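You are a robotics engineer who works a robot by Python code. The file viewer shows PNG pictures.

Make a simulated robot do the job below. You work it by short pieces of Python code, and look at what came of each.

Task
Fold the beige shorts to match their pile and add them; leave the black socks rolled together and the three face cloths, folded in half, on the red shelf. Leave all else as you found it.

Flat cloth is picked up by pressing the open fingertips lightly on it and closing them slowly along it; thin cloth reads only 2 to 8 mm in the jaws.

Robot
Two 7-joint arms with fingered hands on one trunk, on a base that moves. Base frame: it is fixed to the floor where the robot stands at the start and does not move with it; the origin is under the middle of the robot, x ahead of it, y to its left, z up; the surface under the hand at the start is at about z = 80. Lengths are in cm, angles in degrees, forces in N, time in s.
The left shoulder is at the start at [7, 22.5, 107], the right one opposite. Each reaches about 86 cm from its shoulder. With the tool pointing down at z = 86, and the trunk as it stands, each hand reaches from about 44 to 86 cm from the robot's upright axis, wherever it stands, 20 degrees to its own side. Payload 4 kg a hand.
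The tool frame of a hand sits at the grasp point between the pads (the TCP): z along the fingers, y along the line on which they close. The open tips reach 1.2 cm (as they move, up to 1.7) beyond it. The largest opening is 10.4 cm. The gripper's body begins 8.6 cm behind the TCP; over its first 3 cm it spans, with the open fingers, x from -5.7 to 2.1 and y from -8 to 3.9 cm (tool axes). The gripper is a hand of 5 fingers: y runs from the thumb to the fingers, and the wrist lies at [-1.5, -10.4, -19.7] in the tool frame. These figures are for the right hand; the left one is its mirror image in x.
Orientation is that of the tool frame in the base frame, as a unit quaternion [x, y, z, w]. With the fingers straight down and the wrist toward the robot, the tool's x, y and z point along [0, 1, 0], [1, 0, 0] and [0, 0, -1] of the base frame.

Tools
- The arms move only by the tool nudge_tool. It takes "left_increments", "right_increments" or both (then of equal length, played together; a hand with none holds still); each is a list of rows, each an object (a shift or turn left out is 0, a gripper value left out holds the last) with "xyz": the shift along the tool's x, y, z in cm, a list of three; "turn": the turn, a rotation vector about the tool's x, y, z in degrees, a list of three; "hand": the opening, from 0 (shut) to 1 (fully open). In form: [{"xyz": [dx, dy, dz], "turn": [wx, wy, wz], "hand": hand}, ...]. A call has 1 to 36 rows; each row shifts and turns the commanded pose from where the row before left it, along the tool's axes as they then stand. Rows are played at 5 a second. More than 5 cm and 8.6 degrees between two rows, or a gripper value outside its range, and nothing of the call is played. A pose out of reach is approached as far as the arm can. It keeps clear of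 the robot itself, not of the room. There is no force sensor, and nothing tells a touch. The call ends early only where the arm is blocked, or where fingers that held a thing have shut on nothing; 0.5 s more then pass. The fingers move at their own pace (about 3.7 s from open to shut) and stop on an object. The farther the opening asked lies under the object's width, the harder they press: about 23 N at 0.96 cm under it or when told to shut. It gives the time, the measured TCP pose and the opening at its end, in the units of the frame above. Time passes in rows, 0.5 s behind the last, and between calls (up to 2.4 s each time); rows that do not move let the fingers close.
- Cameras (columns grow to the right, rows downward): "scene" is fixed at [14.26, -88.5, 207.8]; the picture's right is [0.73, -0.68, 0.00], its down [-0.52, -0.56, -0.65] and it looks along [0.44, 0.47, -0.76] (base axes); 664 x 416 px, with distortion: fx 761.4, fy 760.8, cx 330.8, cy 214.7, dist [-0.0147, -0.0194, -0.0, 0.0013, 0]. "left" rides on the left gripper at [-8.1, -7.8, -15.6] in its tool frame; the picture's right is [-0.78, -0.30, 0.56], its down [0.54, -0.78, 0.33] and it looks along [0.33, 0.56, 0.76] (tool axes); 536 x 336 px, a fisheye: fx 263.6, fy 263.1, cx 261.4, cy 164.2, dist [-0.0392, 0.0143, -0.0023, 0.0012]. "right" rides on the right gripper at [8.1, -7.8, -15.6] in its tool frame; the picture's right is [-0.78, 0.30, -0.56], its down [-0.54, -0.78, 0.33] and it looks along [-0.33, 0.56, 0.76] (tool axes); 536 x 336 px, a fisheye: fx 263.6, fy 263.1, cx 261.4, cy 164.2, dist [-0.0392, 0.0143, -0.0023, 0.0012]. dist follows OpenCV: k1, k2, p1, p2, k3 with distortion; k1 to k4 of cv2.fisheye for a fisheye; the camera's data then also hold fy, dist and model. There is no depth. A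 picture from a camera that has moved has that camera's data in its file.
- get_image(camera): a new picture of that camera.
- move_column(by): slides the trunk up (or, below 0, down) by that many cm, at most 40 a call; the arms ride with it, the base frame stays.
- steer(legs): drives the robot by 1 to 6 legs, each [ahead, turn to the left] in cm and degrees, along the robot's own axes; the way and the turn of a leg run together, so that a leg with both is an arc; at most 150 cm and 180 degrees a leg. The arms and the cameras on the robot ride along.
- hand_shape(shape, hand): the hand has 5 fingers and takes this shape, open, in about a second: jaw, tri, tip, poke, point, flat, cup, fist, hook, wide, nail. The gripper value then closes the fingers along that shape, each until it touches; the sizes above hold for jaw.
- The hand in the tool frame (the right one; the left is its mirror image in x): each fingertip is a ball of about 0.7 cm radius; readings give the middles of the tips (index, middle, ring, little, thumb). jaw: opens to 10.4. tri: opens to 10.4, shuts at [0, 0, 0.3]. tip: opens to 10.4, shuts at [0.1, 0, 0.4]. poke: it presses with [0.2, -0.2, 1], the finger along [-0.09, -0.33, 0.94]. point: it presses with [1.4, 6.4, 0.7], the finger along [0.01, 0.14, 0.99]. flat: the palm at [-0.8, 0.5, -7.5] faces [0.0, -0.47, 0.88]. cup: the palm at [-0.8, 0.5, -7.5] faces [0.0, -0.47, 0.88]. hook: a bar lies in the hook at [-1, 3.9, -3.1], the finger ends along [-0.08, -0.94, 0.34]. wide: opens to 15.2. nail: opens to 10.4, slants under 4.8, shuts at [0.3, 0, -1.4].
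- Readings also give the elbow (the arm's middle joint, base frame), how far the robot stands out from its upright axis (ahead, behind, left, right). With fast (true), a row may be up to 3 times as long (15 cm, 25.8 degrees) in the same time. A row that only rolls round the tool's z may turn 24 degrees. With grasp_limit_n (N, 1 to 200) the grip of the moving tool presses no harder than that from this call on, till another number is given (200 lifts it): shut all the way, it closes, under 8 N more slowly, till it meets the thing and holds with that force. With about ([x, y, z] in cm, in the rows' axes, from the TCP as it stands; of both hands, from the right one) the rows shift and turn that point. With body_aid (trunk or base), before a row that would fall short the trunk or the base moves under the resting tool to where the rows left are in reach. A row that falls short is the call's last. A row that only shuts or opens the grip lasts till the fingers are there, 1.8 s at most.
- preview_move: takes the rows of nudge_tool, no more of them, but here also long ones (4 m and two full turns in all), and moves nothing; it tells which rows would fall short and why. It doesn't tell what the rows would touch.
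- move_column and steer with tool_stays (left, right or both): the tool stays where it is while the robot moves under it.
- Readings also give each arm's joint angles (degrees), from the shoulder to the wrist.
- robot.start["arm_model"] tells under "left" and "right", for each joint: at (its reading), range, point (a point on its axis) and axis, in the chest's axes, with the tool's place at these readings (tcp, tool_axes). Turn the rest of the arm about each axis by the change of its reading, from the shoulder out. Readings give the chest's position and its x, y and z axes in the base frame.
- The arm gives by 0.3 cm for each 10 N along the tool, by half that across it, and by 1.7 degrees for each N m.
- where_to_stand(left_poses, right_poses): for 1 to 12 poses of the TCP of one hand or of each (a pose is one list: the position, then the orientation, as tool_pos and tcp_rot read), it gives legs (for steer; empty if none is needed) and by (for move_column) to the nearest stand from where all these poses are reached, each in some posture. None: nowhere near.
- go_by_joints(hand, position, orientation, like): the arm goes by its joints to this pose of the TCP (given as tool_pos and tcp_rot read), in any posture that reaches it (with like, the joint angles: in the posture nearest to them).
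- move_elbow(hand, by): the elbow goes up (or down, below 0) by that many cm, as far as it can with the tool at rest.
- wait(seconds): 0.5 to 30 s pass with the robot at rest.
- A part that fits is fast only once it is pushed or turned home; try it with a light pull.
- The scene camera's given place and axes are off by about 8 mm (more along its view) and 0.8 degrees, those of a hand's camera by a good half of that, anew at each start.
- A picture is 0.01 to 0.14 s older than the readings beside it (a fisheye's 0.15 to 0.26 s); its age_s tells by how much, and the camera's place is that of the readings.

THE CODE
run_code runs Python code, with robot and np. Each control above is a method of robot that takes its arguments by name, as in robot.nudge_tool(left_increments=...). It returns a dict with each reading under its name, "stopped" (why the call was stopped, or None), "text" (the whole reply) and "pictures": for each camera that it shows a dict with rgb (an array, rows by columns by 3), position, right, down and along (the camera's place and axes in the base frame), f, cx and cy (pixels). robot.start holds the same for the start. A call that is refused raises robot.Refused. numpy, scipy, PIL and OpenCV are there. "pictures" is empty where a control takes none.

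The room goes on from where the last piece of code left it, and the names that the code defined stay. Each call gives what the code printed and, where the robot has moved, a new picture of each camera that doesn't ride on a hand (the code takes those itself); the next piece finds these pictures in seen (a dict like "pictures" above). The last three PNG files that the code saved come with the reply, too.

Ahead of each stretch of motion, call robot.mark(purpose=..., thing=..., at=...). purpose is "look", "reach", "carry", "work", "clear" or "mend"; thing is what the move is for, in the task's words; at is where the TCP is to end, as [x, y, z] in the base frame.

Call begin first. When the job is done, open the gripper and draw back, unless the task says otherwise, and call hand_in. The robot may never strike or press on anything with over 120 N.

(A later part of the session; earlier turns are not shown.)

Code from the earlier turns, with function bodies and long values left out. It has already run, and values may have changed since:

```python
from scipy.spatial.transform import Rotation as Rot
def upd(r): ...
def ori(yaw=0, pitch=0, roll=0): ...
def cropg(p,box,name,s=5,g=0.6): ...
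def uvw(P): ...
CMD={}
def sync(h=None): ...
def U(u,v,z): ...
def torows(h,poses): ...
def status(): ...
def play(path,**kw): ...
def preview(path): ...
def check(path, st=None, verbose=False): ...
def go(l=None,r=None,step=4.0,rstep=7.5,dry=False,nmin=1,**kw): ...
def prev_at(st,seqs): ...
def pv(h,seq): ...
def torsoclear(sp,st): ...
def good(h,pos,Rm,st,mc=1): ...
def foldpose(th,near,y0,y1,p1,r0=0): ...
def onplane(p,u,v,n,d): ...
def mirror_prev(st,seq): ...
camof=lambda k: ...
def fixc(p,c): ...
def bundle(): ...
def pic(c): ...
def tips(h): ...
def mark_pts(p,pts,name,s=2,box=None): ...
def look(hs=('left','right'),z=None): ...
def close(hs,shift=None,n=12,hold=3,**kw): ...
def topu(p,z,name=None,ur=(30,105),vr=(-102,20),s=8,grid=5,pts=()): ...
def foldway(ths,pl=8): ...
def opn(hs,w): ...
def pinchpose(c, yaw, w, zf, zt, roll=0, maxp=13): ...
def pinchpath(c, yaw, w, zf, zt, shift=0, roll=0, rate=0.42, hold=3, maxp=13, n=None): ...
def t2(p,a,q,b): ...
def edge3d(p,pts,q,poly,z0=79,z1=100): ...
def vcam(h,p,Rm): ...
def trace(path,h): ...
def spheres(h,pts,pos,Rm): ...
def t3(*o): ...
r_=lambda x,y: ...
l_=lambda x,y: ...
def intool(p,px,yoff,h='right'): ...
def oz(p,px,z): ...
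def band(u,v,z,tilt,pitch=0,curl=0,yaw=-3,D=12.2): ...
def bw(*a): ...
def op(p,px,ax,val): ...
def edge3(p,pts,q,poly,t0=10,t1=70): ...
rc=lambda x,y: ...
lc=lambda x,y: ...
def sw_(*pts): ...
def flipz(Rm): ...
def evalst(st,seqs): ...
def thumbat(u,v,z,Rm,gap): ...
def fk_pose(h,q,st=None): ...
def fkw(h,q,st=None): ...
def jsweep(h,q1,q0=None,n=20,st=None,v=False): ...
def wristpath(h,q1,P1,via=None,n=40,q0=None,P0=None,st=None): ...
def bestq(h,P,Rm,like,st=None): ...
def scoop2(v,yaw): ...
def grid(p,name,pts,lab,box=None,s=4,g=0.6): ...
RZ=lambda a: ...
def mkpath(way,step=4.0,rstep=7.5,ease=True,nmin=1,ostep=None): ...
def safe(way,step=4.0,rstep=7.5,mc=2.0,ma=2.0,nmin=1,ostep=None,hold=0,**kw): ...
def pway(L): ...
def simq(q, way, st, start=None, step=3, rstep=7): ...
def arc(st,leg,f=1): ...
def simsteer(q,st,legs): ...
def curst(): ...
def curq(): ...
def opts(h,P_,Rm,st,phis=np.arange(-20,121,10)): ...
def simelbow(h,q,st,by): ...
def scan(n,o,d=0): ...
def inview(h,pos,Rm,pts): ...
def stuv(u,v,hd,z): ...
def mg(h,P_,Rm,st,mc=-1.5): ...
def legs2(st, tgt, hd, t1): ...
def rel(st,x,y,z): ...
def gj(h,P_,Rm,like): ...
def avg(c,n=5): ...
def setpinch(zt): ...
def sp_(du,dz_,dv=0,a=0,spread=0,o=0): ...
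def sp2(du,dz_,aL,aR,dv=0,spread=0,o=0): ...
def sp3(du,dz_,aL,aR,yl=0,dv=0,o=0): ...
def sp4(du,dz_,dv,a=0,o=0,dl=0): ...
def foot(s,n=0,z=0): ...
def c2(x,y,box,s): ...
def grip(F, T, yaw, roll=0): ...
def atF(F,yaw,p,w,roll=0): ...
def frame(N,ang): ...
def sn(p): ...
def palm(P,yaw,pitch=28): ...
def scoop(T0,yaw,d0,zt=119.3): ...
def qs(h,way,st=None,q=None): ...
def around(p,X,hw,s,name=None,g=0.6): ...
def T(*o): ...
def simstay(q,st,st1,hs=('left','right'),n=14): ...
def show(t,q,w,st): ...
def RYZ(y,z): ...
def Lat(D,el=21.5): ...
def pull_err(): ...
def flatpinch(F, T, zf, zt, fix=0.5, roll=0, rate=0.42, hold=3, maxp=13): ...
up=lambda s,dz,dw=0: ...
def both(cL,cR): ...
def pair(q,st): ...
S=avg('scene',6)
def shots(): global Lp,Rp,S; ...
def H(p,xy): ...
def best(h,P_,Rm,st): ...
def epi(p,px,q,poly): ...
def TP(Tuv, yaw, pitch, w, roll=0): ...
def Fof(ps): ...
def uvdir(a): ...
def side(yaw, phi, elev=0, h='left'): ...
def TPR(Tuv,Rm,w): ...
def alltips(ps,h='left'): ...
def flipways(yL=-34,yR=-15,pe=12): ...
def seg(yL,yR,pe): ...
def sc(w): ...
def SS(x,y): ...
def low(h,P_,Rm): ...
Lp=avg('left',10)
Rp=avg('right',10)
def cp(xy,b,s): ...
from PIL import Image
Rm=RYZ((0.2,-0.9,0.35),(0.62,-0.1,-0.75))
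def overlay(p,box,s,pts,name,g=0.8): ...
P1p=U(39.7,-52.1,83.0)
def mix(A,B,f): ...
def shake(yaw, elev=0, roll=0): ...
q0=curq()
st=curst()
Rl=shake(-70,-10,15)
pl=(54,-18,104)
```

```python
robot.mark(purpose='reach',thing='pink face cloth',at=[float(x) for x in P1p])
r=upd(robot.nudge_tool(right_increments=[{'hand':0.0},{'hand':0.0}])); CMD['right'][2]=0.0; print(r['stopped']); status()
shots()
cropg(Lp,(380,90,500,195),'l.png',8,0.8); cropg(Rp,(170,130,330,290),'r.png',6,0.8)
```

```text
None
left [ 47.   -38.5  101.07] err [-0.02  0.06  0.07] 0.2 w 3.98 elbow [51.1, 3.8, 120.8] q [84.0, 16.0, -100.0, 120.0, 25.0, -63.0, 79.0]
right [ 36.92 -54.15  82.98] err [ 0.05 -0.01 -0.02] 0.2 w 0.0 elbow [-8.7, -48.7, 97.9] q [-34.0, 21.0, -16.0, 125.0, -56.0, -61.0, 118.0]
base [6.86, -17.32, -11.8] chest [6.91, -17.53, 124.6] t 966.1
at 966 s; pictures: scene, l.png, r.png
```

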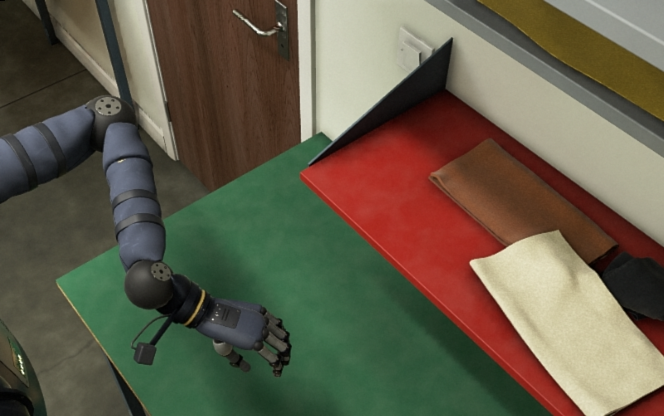

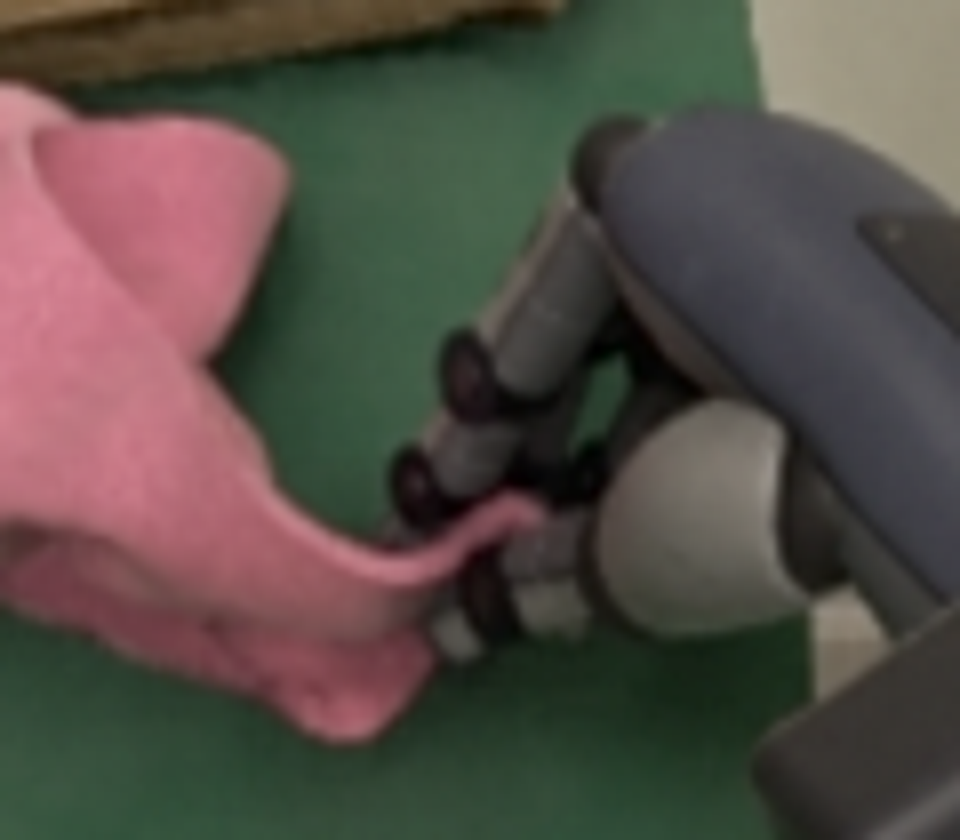

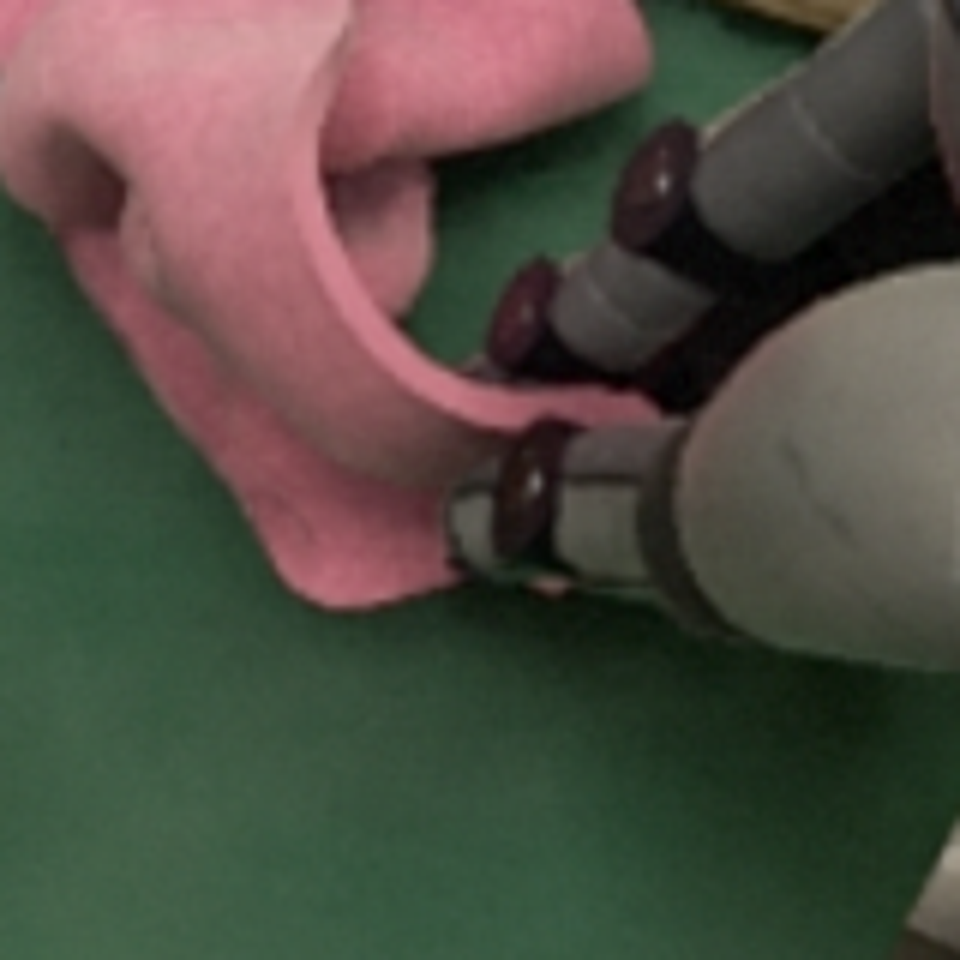

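```python
R1=ori(-5,40,8); R0=ori(-5,18,5)
robot.mark(purpose='carry',thing='pink face cloth',at=[float(x) for x in U(61,-40,131)])
way={'right':[(U(49,-48,96),mix(Rm,R0,0.45),0),(U(60,-42,112),R0,0),(U(61,-40,131),R1,0)],'left':[(U(52,-25,103),mix(CMD['left'][1],Rl,0.35),4),(U(54,-19,104),mix(CMD['left'][1],Rl,0.7),4.5),(U(54,-18,104),Rl,4.8)]}
safe(way,step=3.5,rstep=7,mc=2)
shots()
Image.fromarray(Lp['rgb']).resize((1072,672),Image.LANCZOS).save('l.png')
Image.fromarray(Rp['rgb']).resize((1072,672),Image.LANCZOS).save('r.png')
Image.fromarray(S['rgb']).resize((1328,832),Image.LANCZOS).save('s.png')
```

```text
(18, {'left': (14.2, 'red', 8), 'right': (5.5, 'table', 0), 'arms': (11.4, 0)}, {'left': [32.0, 26.0, 105.0], 'right': [32.0, -62.0, 113.0]})
left [ 52.94 -20.73 104.11] err [-0.03  0.12  0.11] 0.3 w 4.72 elbow [30.3, 25.9, 103.8] q [16.0, 51.0, -58.0, 132.0, -50.0, -41.0, 160.0]
right [ 58.78 -43.28 131.03] err [-0.01 -0.09  0.03] 0.4 w 0.0 elbow [32.5, -61.4, 113.1] q [63.0, 29.0, -22.0, 126.0, 31.0, -93.0, 38.0]
base [6.86, -17.32, -11.8] chest [6.93, -17.52, 124.6] t 970.3
at 973 s; pictures: scene, l.png, r.png, s.png
```

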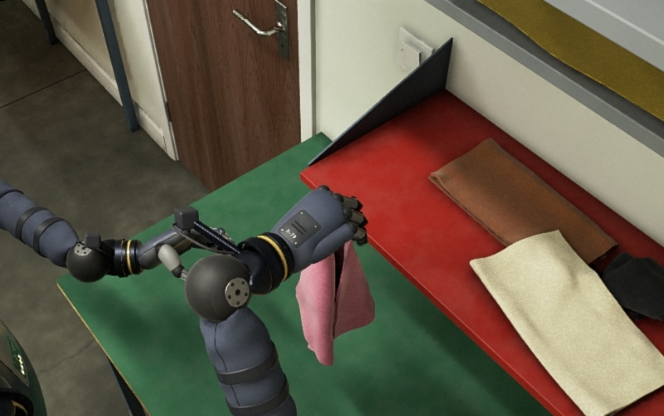

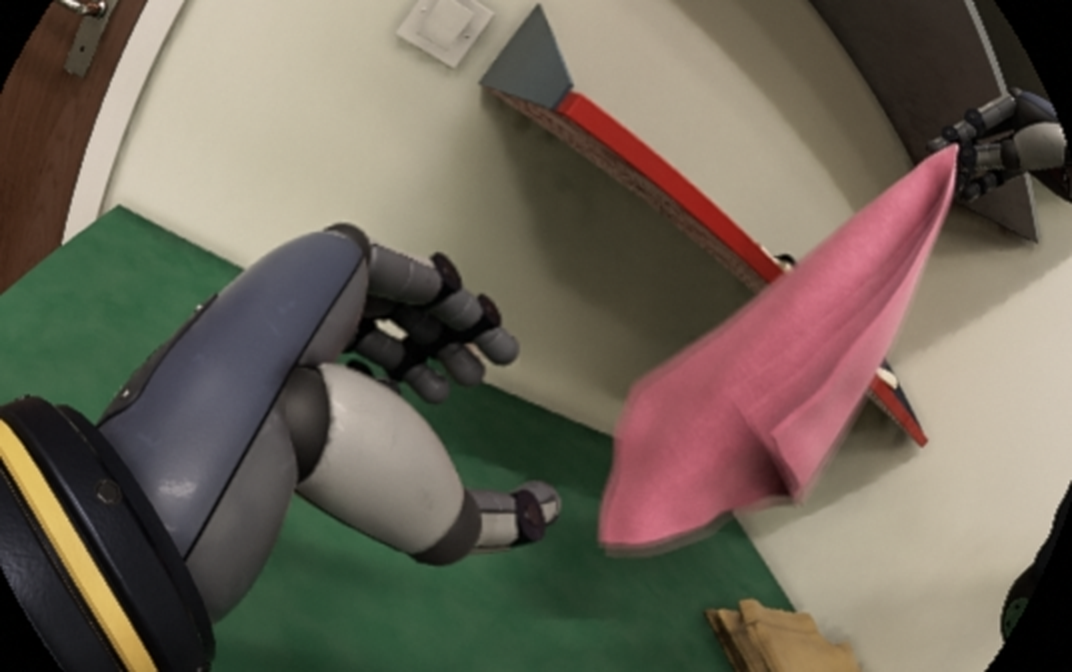

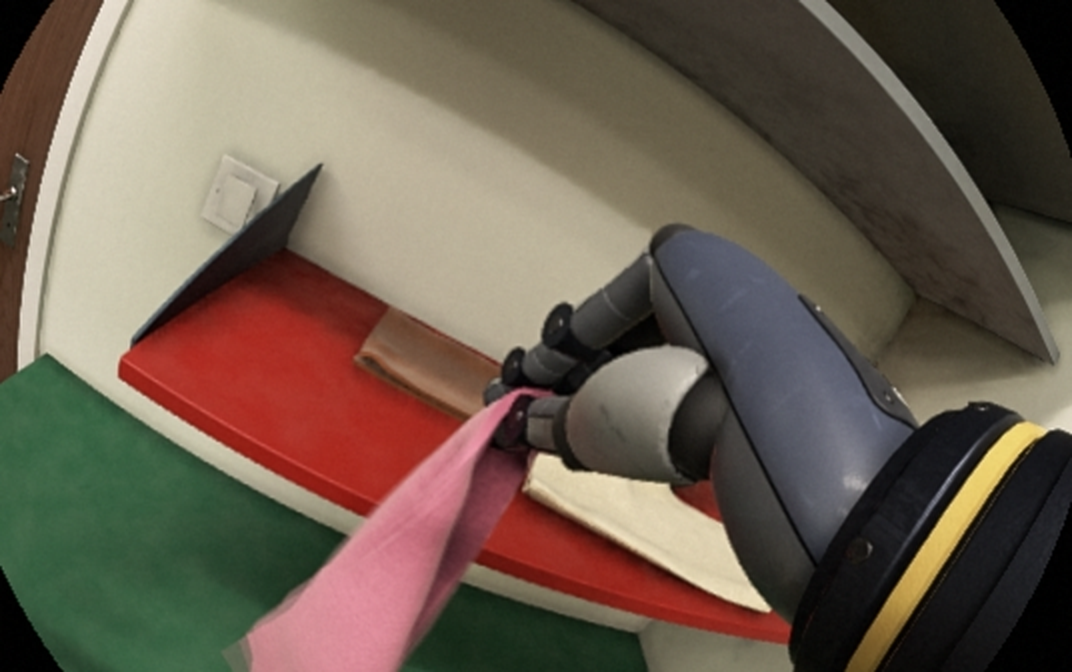

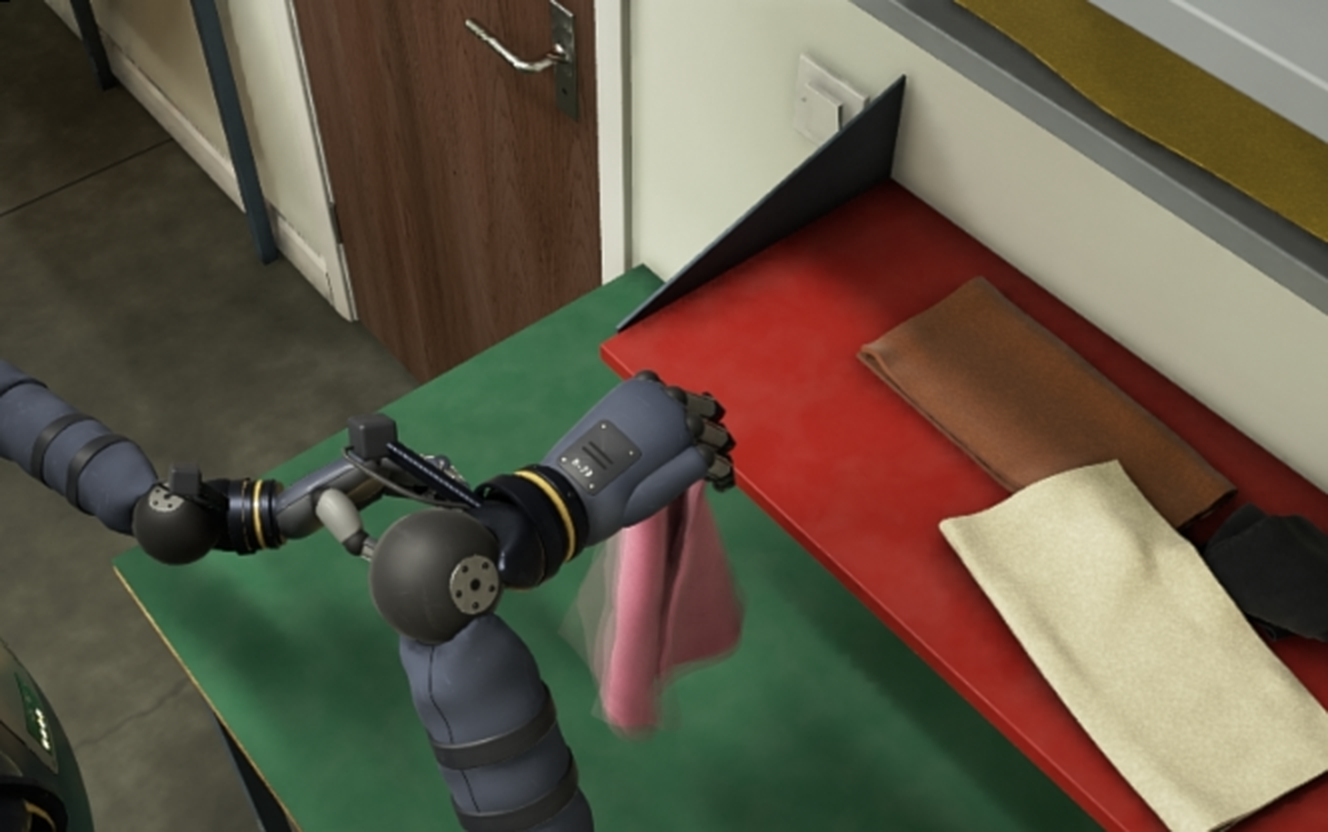

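```python
shots()
bl=(280,60,500,290); bs=(260,220,400,380); br=(90,170,300,336)
cropg(Lp,bl,'l.png',4,0.8); cropg(S,bs,'s.png',6,0.8); cropg(Rp,br,'r.png',5,0.8)
```

```text
at 977 s; pictures: l.png, s.png, r.png
```

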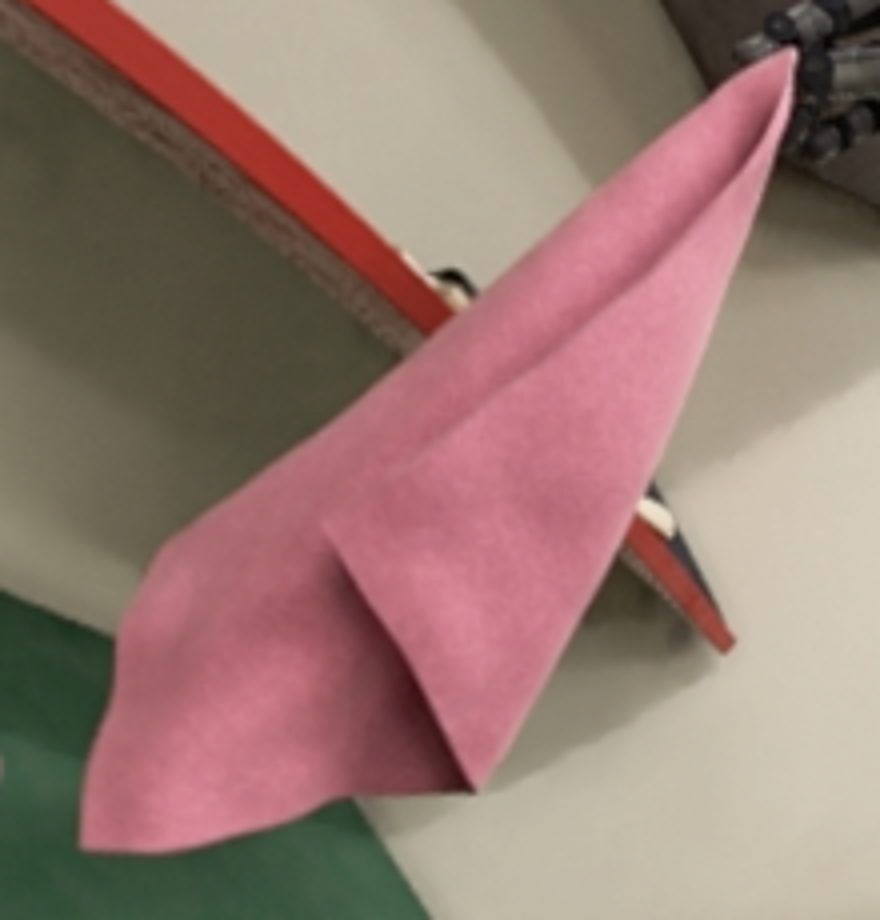

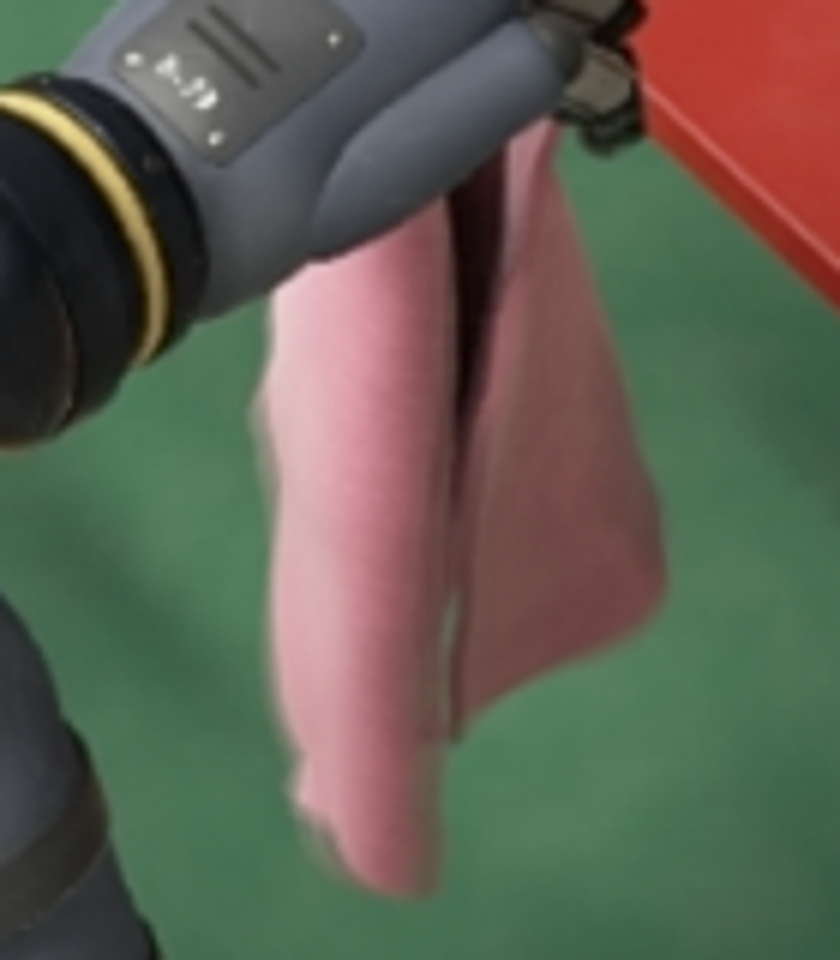

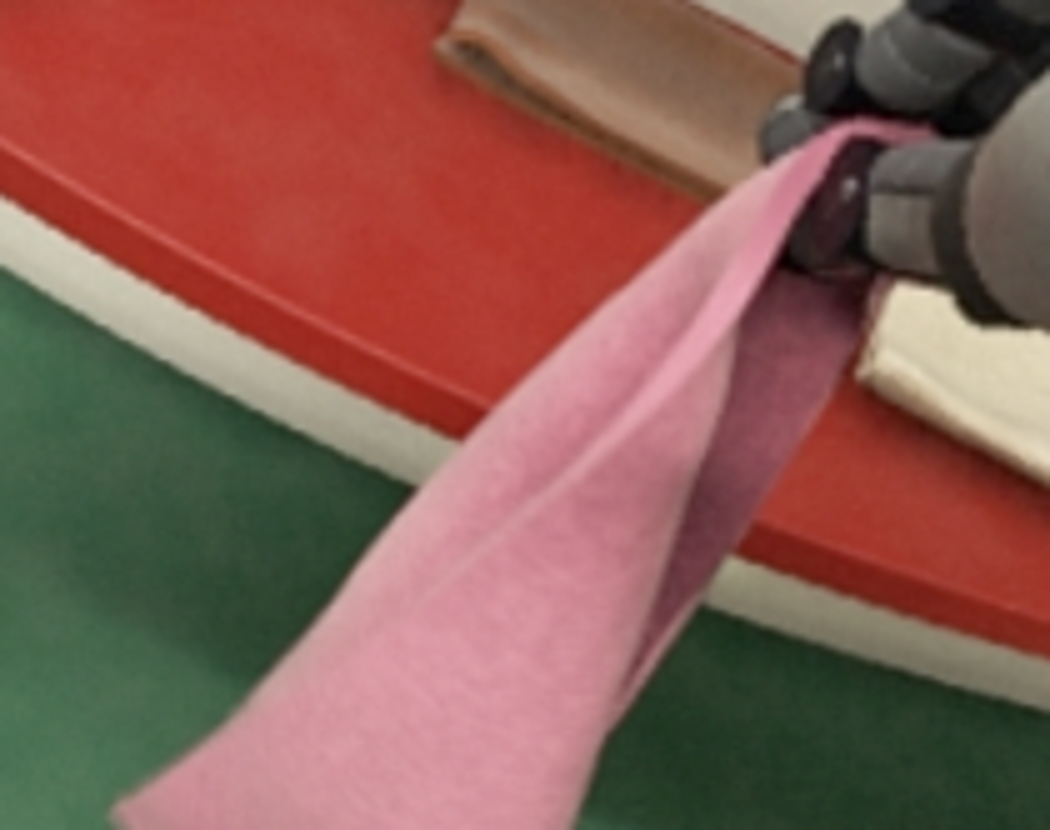

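```python
for i in range(3): shots()
cropg(Lp,bl,'l.png',4,0.8); cropg(S,bs,'s.png',6,0.8); cropg(Rp,br,'r.png',5,0.8)
```

```text
at 980 s; pictures: l.png, s.png, r.png
```

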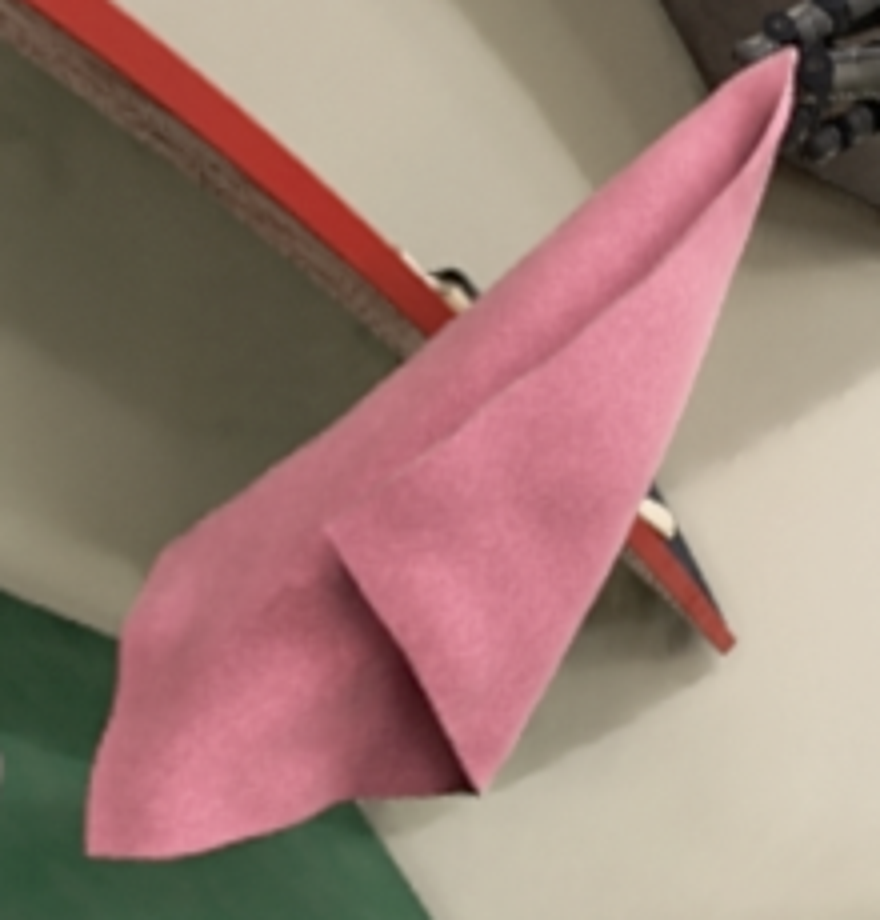

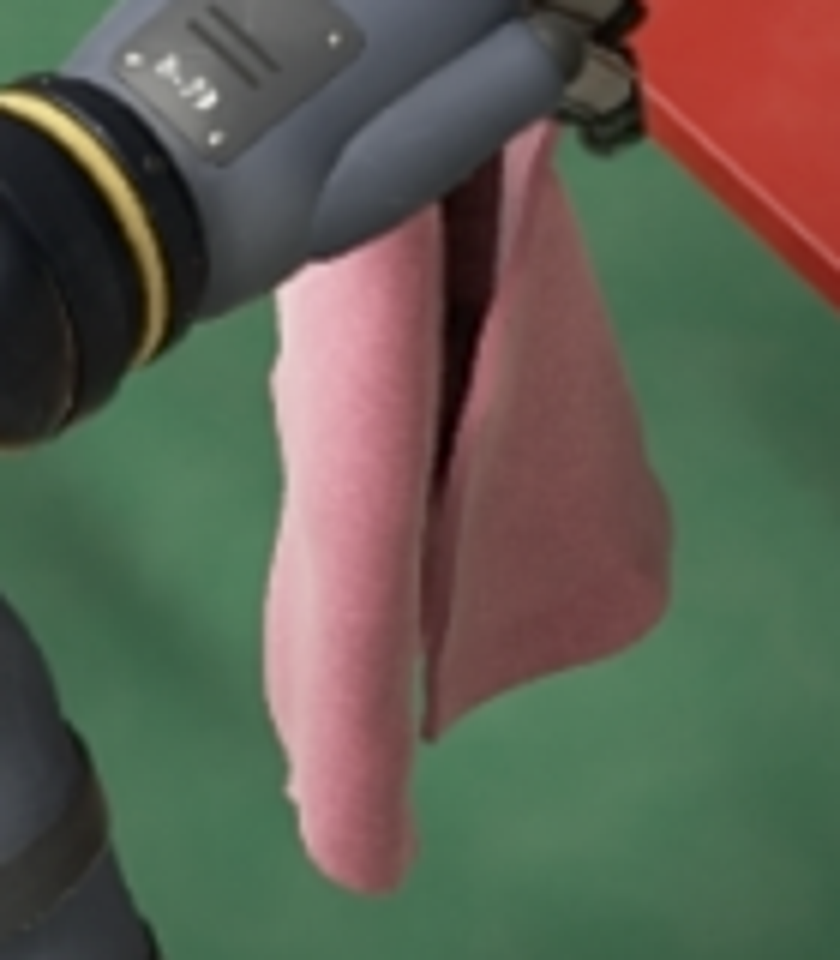

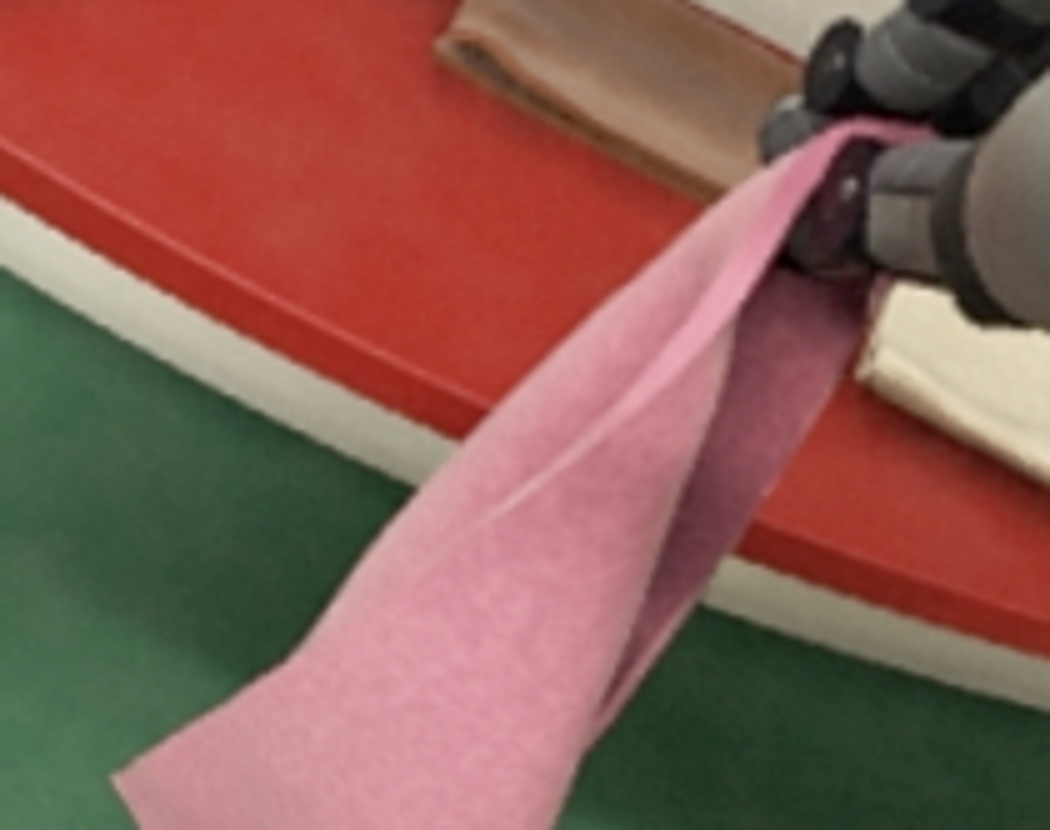

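```python
print('P2',T((Lp,(327,526),bl,4),(Rp,(110,778),br,5)))
print('P2+S',T((Lp,(327,526),bl,4),(Rp,(110,778),br,5),(S,(272,378),bs,6)))
print('fold bottom',T((Lp,(480,796),bl,4),(S,(360,890),bs,6)))
print('P3',T((Lp,(88,855),bl,4),(S,(290,795),bs,6)))
edgeR=[c2(x,y,br,5) for x,y in [(110,778),(290,660),(420,570),(500,510),(620,410),(720,300),(790,200)]]
for p in [(400,472),(480,412),(560,350),(640,280),(720,195)]: print(p,epi(Lp,c2(*p,bl,4),Rp,edgeR))
silS=[c2(x,y,bs,6) for x,y in [(275,300),(275,380),(285,500),(266,620),(270,700),(290,790),(310,860)]]
for p in [(165,548),(120,650),(300,448)]: print('body',p,epi(Lp,c2(*p,bl,4),S,[c2(x,y,bs,6) for x,y in [(555,170),(640,450),(672,530),(668,610),(620,655),(500,690),(430,740)]]))
```

```text
P2 (array([ 60.8, -33.3, 107.7]), [0.02, 0.02])
P2+S (array([ 60.7, -32.8, 108.2]), [0.55, 0.58, 1.02])
fold bottom (array([ 55. , -43.3, 103.9]), [0.14, 0.14])
P3 (array([ 59.4, -35. ,  93.4]), [0.29, 0.29])
(400, 472) (array([ 60.4, -34. , 110.4]), 0.01, array([239., 641.]))
(480, 412) (array([ 59.9, -34.7, 113.4]), 0.0, array([256., 630.]))
(560, 350) (array([ 59.5, -35.4, 116.6]), 0.01, array([279., 615.]))
(640, 280) (array([ 59. , -36.2, 120.1]), 0.01, array([312., 593.]))
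(720, 195) (array([ 59.1, -37.6, 124.6]), 0.01, array([378., 546.]))
body (165, 548) (array([ 70.3, -37.8, 101.2]), 0.01, array([739., 604.]))
body (120, 650) (array([ 69.4, -38.9,  96.5]), 0.01, array([737., 649.]))
body (300, 448) (array([ 68.3, -38.1, 108.1]), 0.04, array([727., 571.]))
at 980 s; pictures: none, as the robot has not moved
```

```python
print(epi(Rp,c2(140,826,br,5),Lp,[c2(x,y,bl,4) for x,y in [(327,526),(375,605),(410,660),(480,796)]]))
for p in [(375,605),(410,660),(445,730)]: print(p,epi(Lp,c2(*p,bl,4),S,[c2(x,y,bs,6) for x,y in [(272,378),(285,500),(266,620),(270,700),(300,820),(330,880)]]))
q0=curq(); st=curst()
for hd,el,ro in ((-105,-10,15),(-120,-10,15),(-115,-15,15),(-115,0,20)):
    Rg=shake(hd,el,ro); G=U(59.6,-35.2,109.3)
    way={'left':[(G-Rg[:,2]*6,Rg,4.2),(G,Rg,4.2)]}
    qq,w=simq(q0,way,st); show('pinch',qq,w,st); print(alltips((G,Rg,4.2),'left'),uvw(G+Rg@np.array([0,-2.9,0.27])).round(1))
```

```text
(array([ 59.9, -34.5, 107.3]), 0.02, array([735., 402.]))
(375, 605) (array([ 58.8, -35.4, 106.8]), 0.01, array([612., 623.]))
(410, 660) (array([ 57.2, -36.8, 106.3]), 0.01, array([609., 649.]))
(445, 730) (array([ 55.8, -39.2, 105.2]), 0.01, array([613., 687.]))
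pinch {'l': ([56, 31, -75, 100, -21, -4, 155], [45, 16, 109]), 'r': ([63, 29, -22, 126, 31, -93, 38], [36, -59, 113])} {'left': (4.1, 'red', 5), 'left_lim': (13, 0), 'right': (8.1, 'sideshelf', 0), 'right_lim': (18, 0), 'arms': (22.3, 8)}
[[61.9, -36.5, 110.5], [62.4, -36.3, 108.9], [63.0, -35.8, 107.4], [63.8, -34.2, 106.2]] [ 56.9 -34.6 108.5]
pinch {'l': ([58, 28, -71, 87, -28, 21, 162], [46, 14, 109]), 'r': ([63, 29, -22, 126, 31, -93, 38], [36, -59, 113])} {'left': (2.1, 'red', 7), 'left_lim': (10, 5), 'right': (8.1, 'sideshelf', 0), 'right_lim': (18, 0), 'arms': (22.4, 10)}
[[61.5, -37.0, 110.5], [62.0, -37.0, 108.9], [62.7, -36.6, 107.4], [63.9, -35.3, 106.2]] [ 57.1 -33.9 108.5]
pinch {'l': ([67, 31, -83, 93, -16, 9, 155], [47, 16, 113]), 'r': ([63, 29, -22, 126, 31, -93, 38], [36, -59, 113])} {'left': (2.1, 'red', 6), 'left_lim': (13, 0), 'right': (8.1, 'sideshelf', 0), 'right_lim': (18, 0), 'arms': (21.9, 9)}
[[61.6, -36.9, 110.5], [62.2, -36.7, 108.9], [62.9, -36.2, 107.4], [64.0, -34.7, 106.4]] [ 57.  -34.1 108.5]
pinch {'l': ([37, 18, -46, 87, -48, 28, 165], [39, 10, 100]), 'r': ([63, 29, -22, 126, 31, -93, 38], [36, -59, 113])} {'left': (4.2, 'red', 6), 'left_lim': (1, 3), 'right': (8.1, 'sideshelf', 0), 'right_lim': (18, 0), 'arms': (23.1, 9)}
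[[61.6, -36.6, 110.8], [62.2, -36.8, 109.2], [62.8, -36.7, 107.7], [63.9, -35.6, 106.3]] [ 57.  -34.3 108.3]
at 980 s; pictures: none, as the robot has not moved
```

```python
Rg=shake(-103,-12,12); G=U(59.4,-35.0,109.0)
robot.mark(purpose='reach',thing='pink face cloth',at=[float(x) for x in G])
way={'left':[(U(61.3,-28.5,109.3),Rg,4.4),(U(60.8,-32.3,109.3),Rg,4.4),(G,Rg,4.4)]}
qq,w=simq(q0,way,st); show('pinch',qq,w,st)
safe(way,step=3,rstep=6,mc=2)
shots()
bl2=(170,90,370,290); br2=(60,200,260,336)
cropg(Lp,bl2,'l.png',4,0.8); cropg(S,bs,'s.png',5,0.8); cropg(Rp,br2,'r.png',5,0.8)
```

```text
pinch {'l': ([60, 33, -80, 103, -14, -10, 153], [45, 17, 111]), 'r': ([63, 29, -22, 126, 31, -93, 38], [36, -59, 113])} {'left': (4.5, 'red', 5), 'left_lim': (13, 0), 'right': (8.1, 'sideshelf', 0), 'right_lim': (18, 0), 'arms': (21.3, 8)}
(9, {'left': (4.6, 'red', 5), 'right': (8.1, 'sideshelf', 0), 'arms': (21.3, 8)}, {'left': [46.0, 14.0, 111.0], 'right': [32.0, -61.0, 113.0]})
left [ 57.47 -38.03 109.08] err [0.02 0.08 0.08] 0.3 w 4.49 elbow [45.9, 14.1, 110.01] q [59.0, 33.0, -77.0, 104.0, -6.0, -10.0, 143.0]
right [ 58.81 -43.26 131.02] err [ 0.02 -0.07  0.02] 0.4 w 0.0 elbow [32.4, -61.4, 113.0] q [63.0, 29.0, -22.0, 126.0, 31.0, -93.0, 38.0]
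base [6.86, -17.32, -11.8] chest [6.92, -17.5, 124.65] t 982.4
at 984 s; pictures: scene, l.png, s.png, r.png
```

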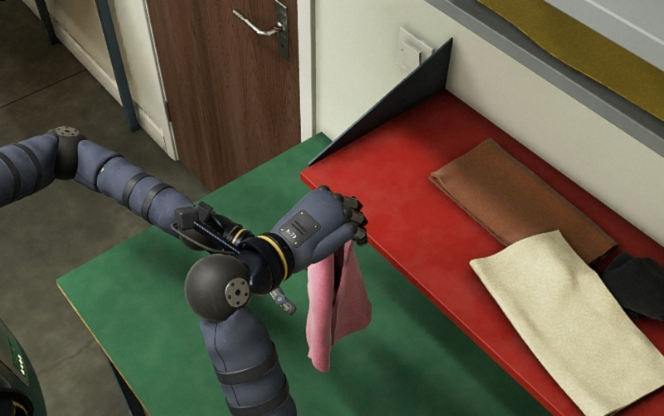

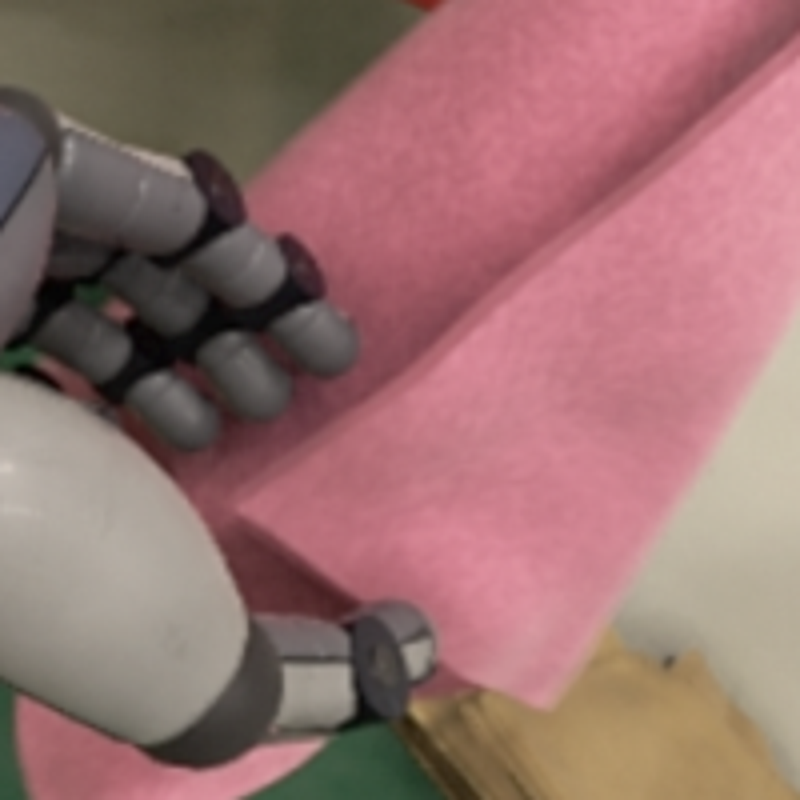

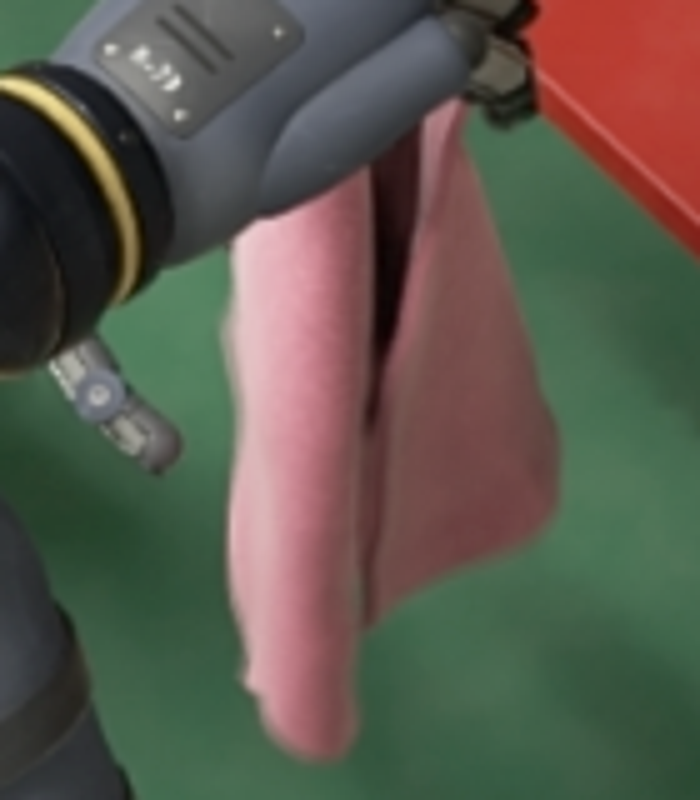

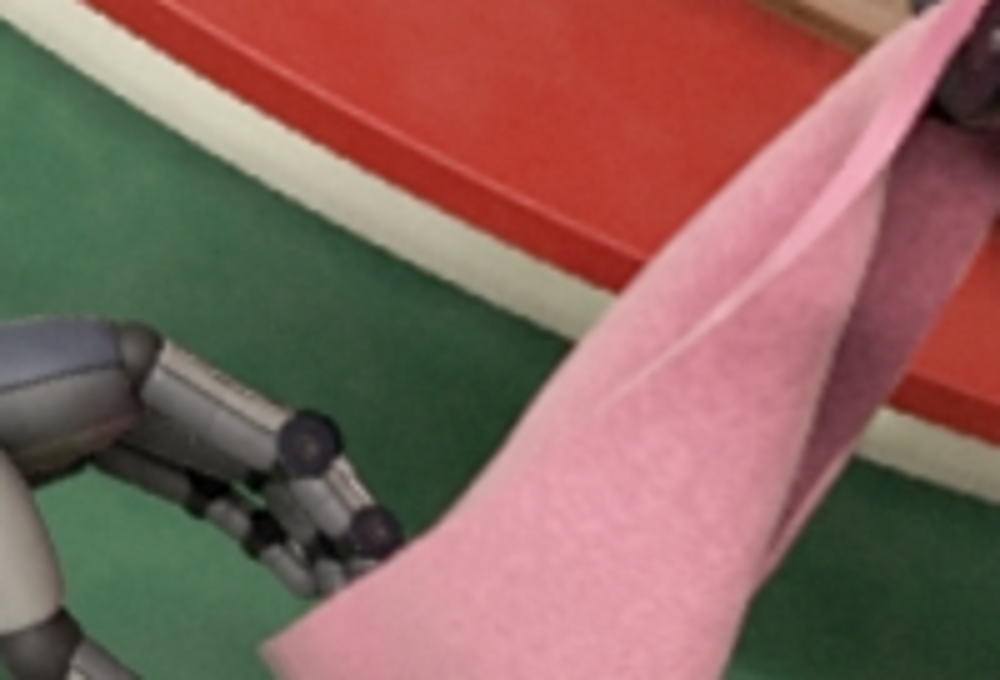

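```python
X,e=T((Lp,(238,512),bl2,4),(Rp,(260,650),br2,5)); print(X,e, (Rg.T@(U(*X)-G)).round(1))
X,e,_=epi(Lp,c2(440,345,bl2,4),Rp,[c2(x,y,br2,5) for x,y in [(260,650),(440,520),(600,410)]]); print(X,e,(Rg.T@(U(*X)-G)).round(1))
```

```text
[ 60.  -33.6 107.8] [0.05, 0.05] [ 1.5 -0.  -1.2]
[ 59.4 -34.4 112.4] 0.0 [-3.2  0.5 -1.3]
at 984 s; pictures: none, as the robot has not moved
```

```python
G2=G+Rg@np.array([-0.3,0.1,0.55])
p={'left':[(G2,Rg,0.0)]+[(G2,Rg,0.0)]*8}
play(p); status()
shots()
cropg(Lp,bl2,'l.png',4,0.8); cropg(Rp,br2,'r.png',5,0.8)
```

```text
left [ 57.32 -38.62 109.27] err [-0.    0.08  0.08] 0.3 w 0.0 elbow [46.3, 13.7, 110.5] q [60.0, 32.0, -79.0, 104.0, -10.0, -11.0, 148.0]
right [ 58.82 -43.29 131.  ] err [ 0.03 -0.1   0.  ] 0.4 w 0.0 elbow [32.4, -61.4, 113.0] q [63.0, 29.0, -22.0, 126.0, 31.0, -93.0, 38.0]
base [6.86, -17.32, -11.8] chest [6.93, -17.53, 124.61] t 986.7
at 989 s; pictures: scene, l.png, r.png
```

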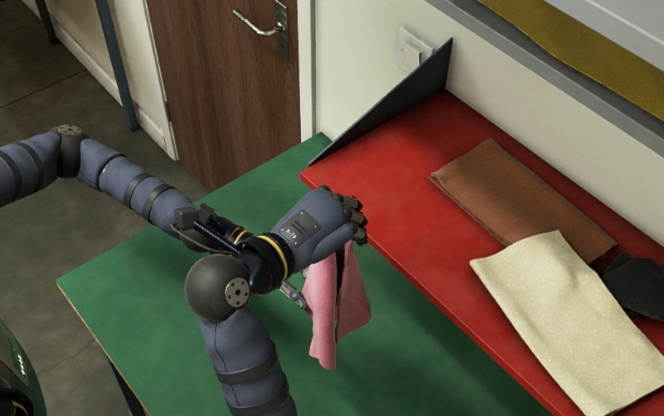

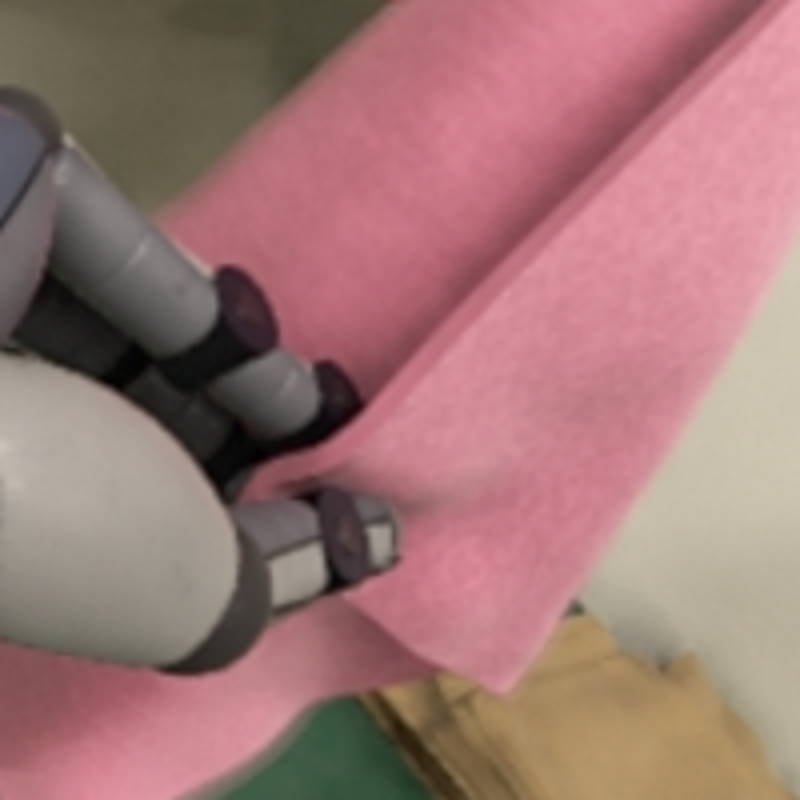

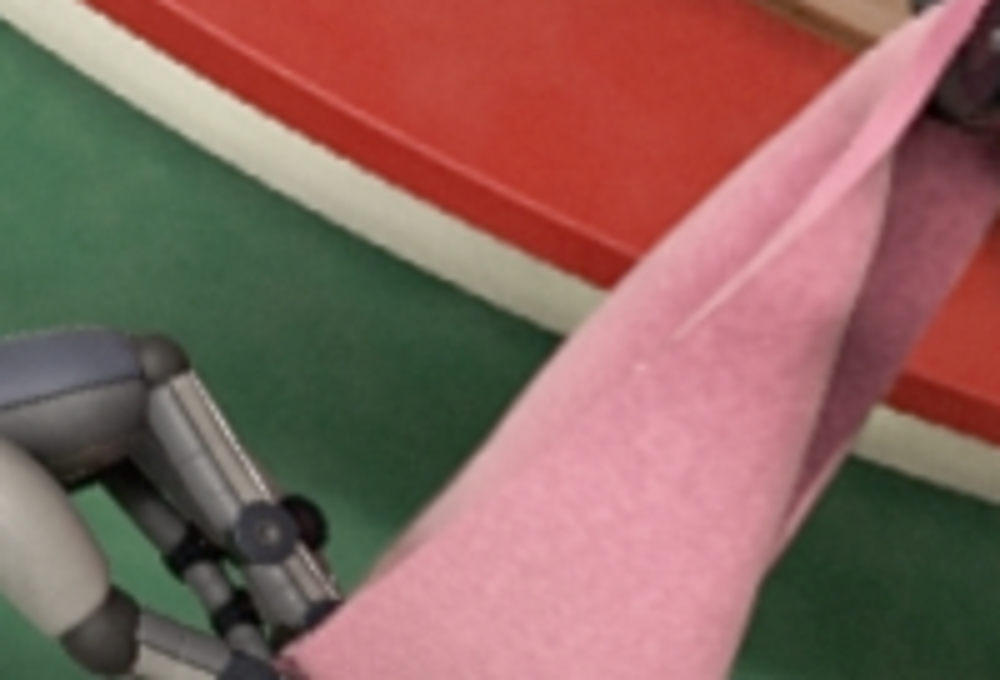

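```python
q0=curq(); st=curst()
def swing(RL1,RR1,zend=146,uend=63,D=22.2):
    way={'left':[],'right':[]}; r0=uvw(CMD['right'][0]); r1=np.array([uend,-46.3,zend])
    for f,th in ((0.25,32),(0.5,52),(0.75,72),(1,90)):
        r=r0+(r1-r0)*np.array([f**2,f,f]); t=np.radians(th); l=r+np.array([-1.5*(1-f),np.sin(t)*(D-0.5*(f<1)),-np.cos(t)*(D-0.5*(f<1))])
        way['right'].append((U(*r),mix(CMD['right'][1],RR1,f),0)); way['left'].append((U(*l),mix(CMD['left'][1],RL1,f),0))
    return way
for RL1,RR1 in ((ori(-15,42),ori(5,42)),(ori(-20,45),ori(10,45)),(ori(-12,50),ori(5,50))):
    way=swing(RL1,RR1); qq,w=simq(q0,way,st); show('swing',qq,w,st)
    w2={'left':[(U(88,-24.1,131),RL1,0),(U(73,-24.1,119.5),RL1,0)],'right':[(U(88,-46.3,131),RR1,0),(U(73,-46.3,119.5),RR1,0)]}
    qq,w=simq(qq,w2,st); show('  fold',qq,w,st)
```

```text
swing {'l': ([152, 21, -109, 100, 69, -66, 85], [35, 12, 152]), 'r': ([86, 30, -18, 101, 46, -92, 19], [38, -60, 124])} {'left': (4.7, 'red', 1), 'left_lim': (18, 14), 'right': (6.1, 'sideshelf', 10), 'right_lim': (19, 0), 'arms': (5.8, 14)}
  fold {'l': ([120, 20, -121, 107, 26, -68, 112], [47, 10, 139]), 'r': ([47, 30, -20, 104, 32, -58, 15], [31, -59, 106])} {'left': (3.8, 'red', 16), 'left_lim': (20, 0), 'right': (1.3, 'cloths', 15), 'right_lim': (25, 0), 'arms': (5.8, 0)}
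swing {'l': ([151, 24, -109, 103, 64, -61, 86], [35, 14, 151]), 'r': ([83, 31, -15, 101, 50, -87, 15], [37, -61, 123])} {'left': (4.7, 'red', 1), 'left_lim': (19, 14), 'right': (5.8, 'sideshelf', 11), 'right_lim': (19, 0), 'arms': (9.3, 14)}
  fold {'l': ([115, 25, -117, 109, 17, -65, 110], [48, 12, 137]), 'r': ([45, 29, -16, 103, 39, -53, 6], [30, -59, 105])} {'left': (3.4, 'red', 16), 'left_lim': (20, 0), 'right': (0.9, 'cloths', 15), 'right_lim': (30, 0), 'arms': (9.2, 0)}
swing {'l': ([144, 22, -102, 105, 54, -77, 91], [38, 12, 150]), 'r': ([80, 31, -16, 107, 43, -84, 20], [37, -61, 122])} {'left': (4.9, 'red', 1), 'left_lim': (18, 5), 'right': (5.8, 'sideshelf', 12), 'right_lim': (18, 0), 'arms': (5.0, 14)}
  fold {'l': ([112, 21, -116, 108, 14, -79, 112], [49, 10, 136]), 'r': ([41, 29, -17, 106, 28, -48, 14], [29, -59, 104])} {'left': (3.1, 'red', 16), 'left_lim': (27, 0), 'right': (0.4, 'cloths', 15), 'right_lim': (33, 0), 'arms': (5.0, 0)}
at 989 s; pictures: none, as the robot has not moved
```

```python
RL1,RR1=ori(-20,45),ori(10,45)
way=swing(RL1,RR1)
p=mkpath(way,3.0,6.5); print([round(float(np.linalg.norm((a[0]+a[1][:,2]*.35)-(b[0]+b[1][:,2]*.35))),1) for a,b in zip(p['left'],p['right'])])
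robot.mark(purpose='carry',thing='pink face cloth',at=[float(x) for x in way['right'][-1][0]])
safe(way,step=3.0,rstep=6.5,mc=2)
shots(); shots()
Image.fromarray(Lp['rgb']).resize((1072,672),Image.LANCZOS).save('l.png')
Image.fromarray(Rp['rgb']).resize((1072,672),Image.LANCZOS).save('r.png')
Image.fromarray(S['rgb']).resize((1328,832),Image.LANCZOS).save('s.png')
```

```text
[21.9, 21.7, 21.6, 21.5, 21.4, 21.5, 21.5, 21.4, 21.5, 21.5, 21.5, 21.5, 21.6, 21.9, 22.1]
(15, {'left': (4.7, 'red', 1), 'right': (5.7, 'sideshelf', 12), 'arms': (9.3, 14)}, {'left': [36.0, 12.0, 151.0], 'right': [34.0, -63.0, 123.0]})
left [ 61.53 -27.3  146.11] err [-0.1   0.12  0.11] 0.3 w 0.0 elbow [36.9, 11.9, 150.5] q [149.0, 25.0, -106.0, 104.0, 62.0, -63.0, 85.0]
right [ 60.51 -49.66 146.03] err [ 0.06 -0.07  0.03] 0.5 w 0.0 elbow [34.0, -62.8, 123.0] q [83.0, 31.0, -15.0, 102.0, 50.0, -87.0, 16.0]
base [6.86, -17.32, -11.8] chest [6.93, -17.51, 124.64] t 992.6
at 996 s; pictures: scene, l.png, r.png, s.png
```

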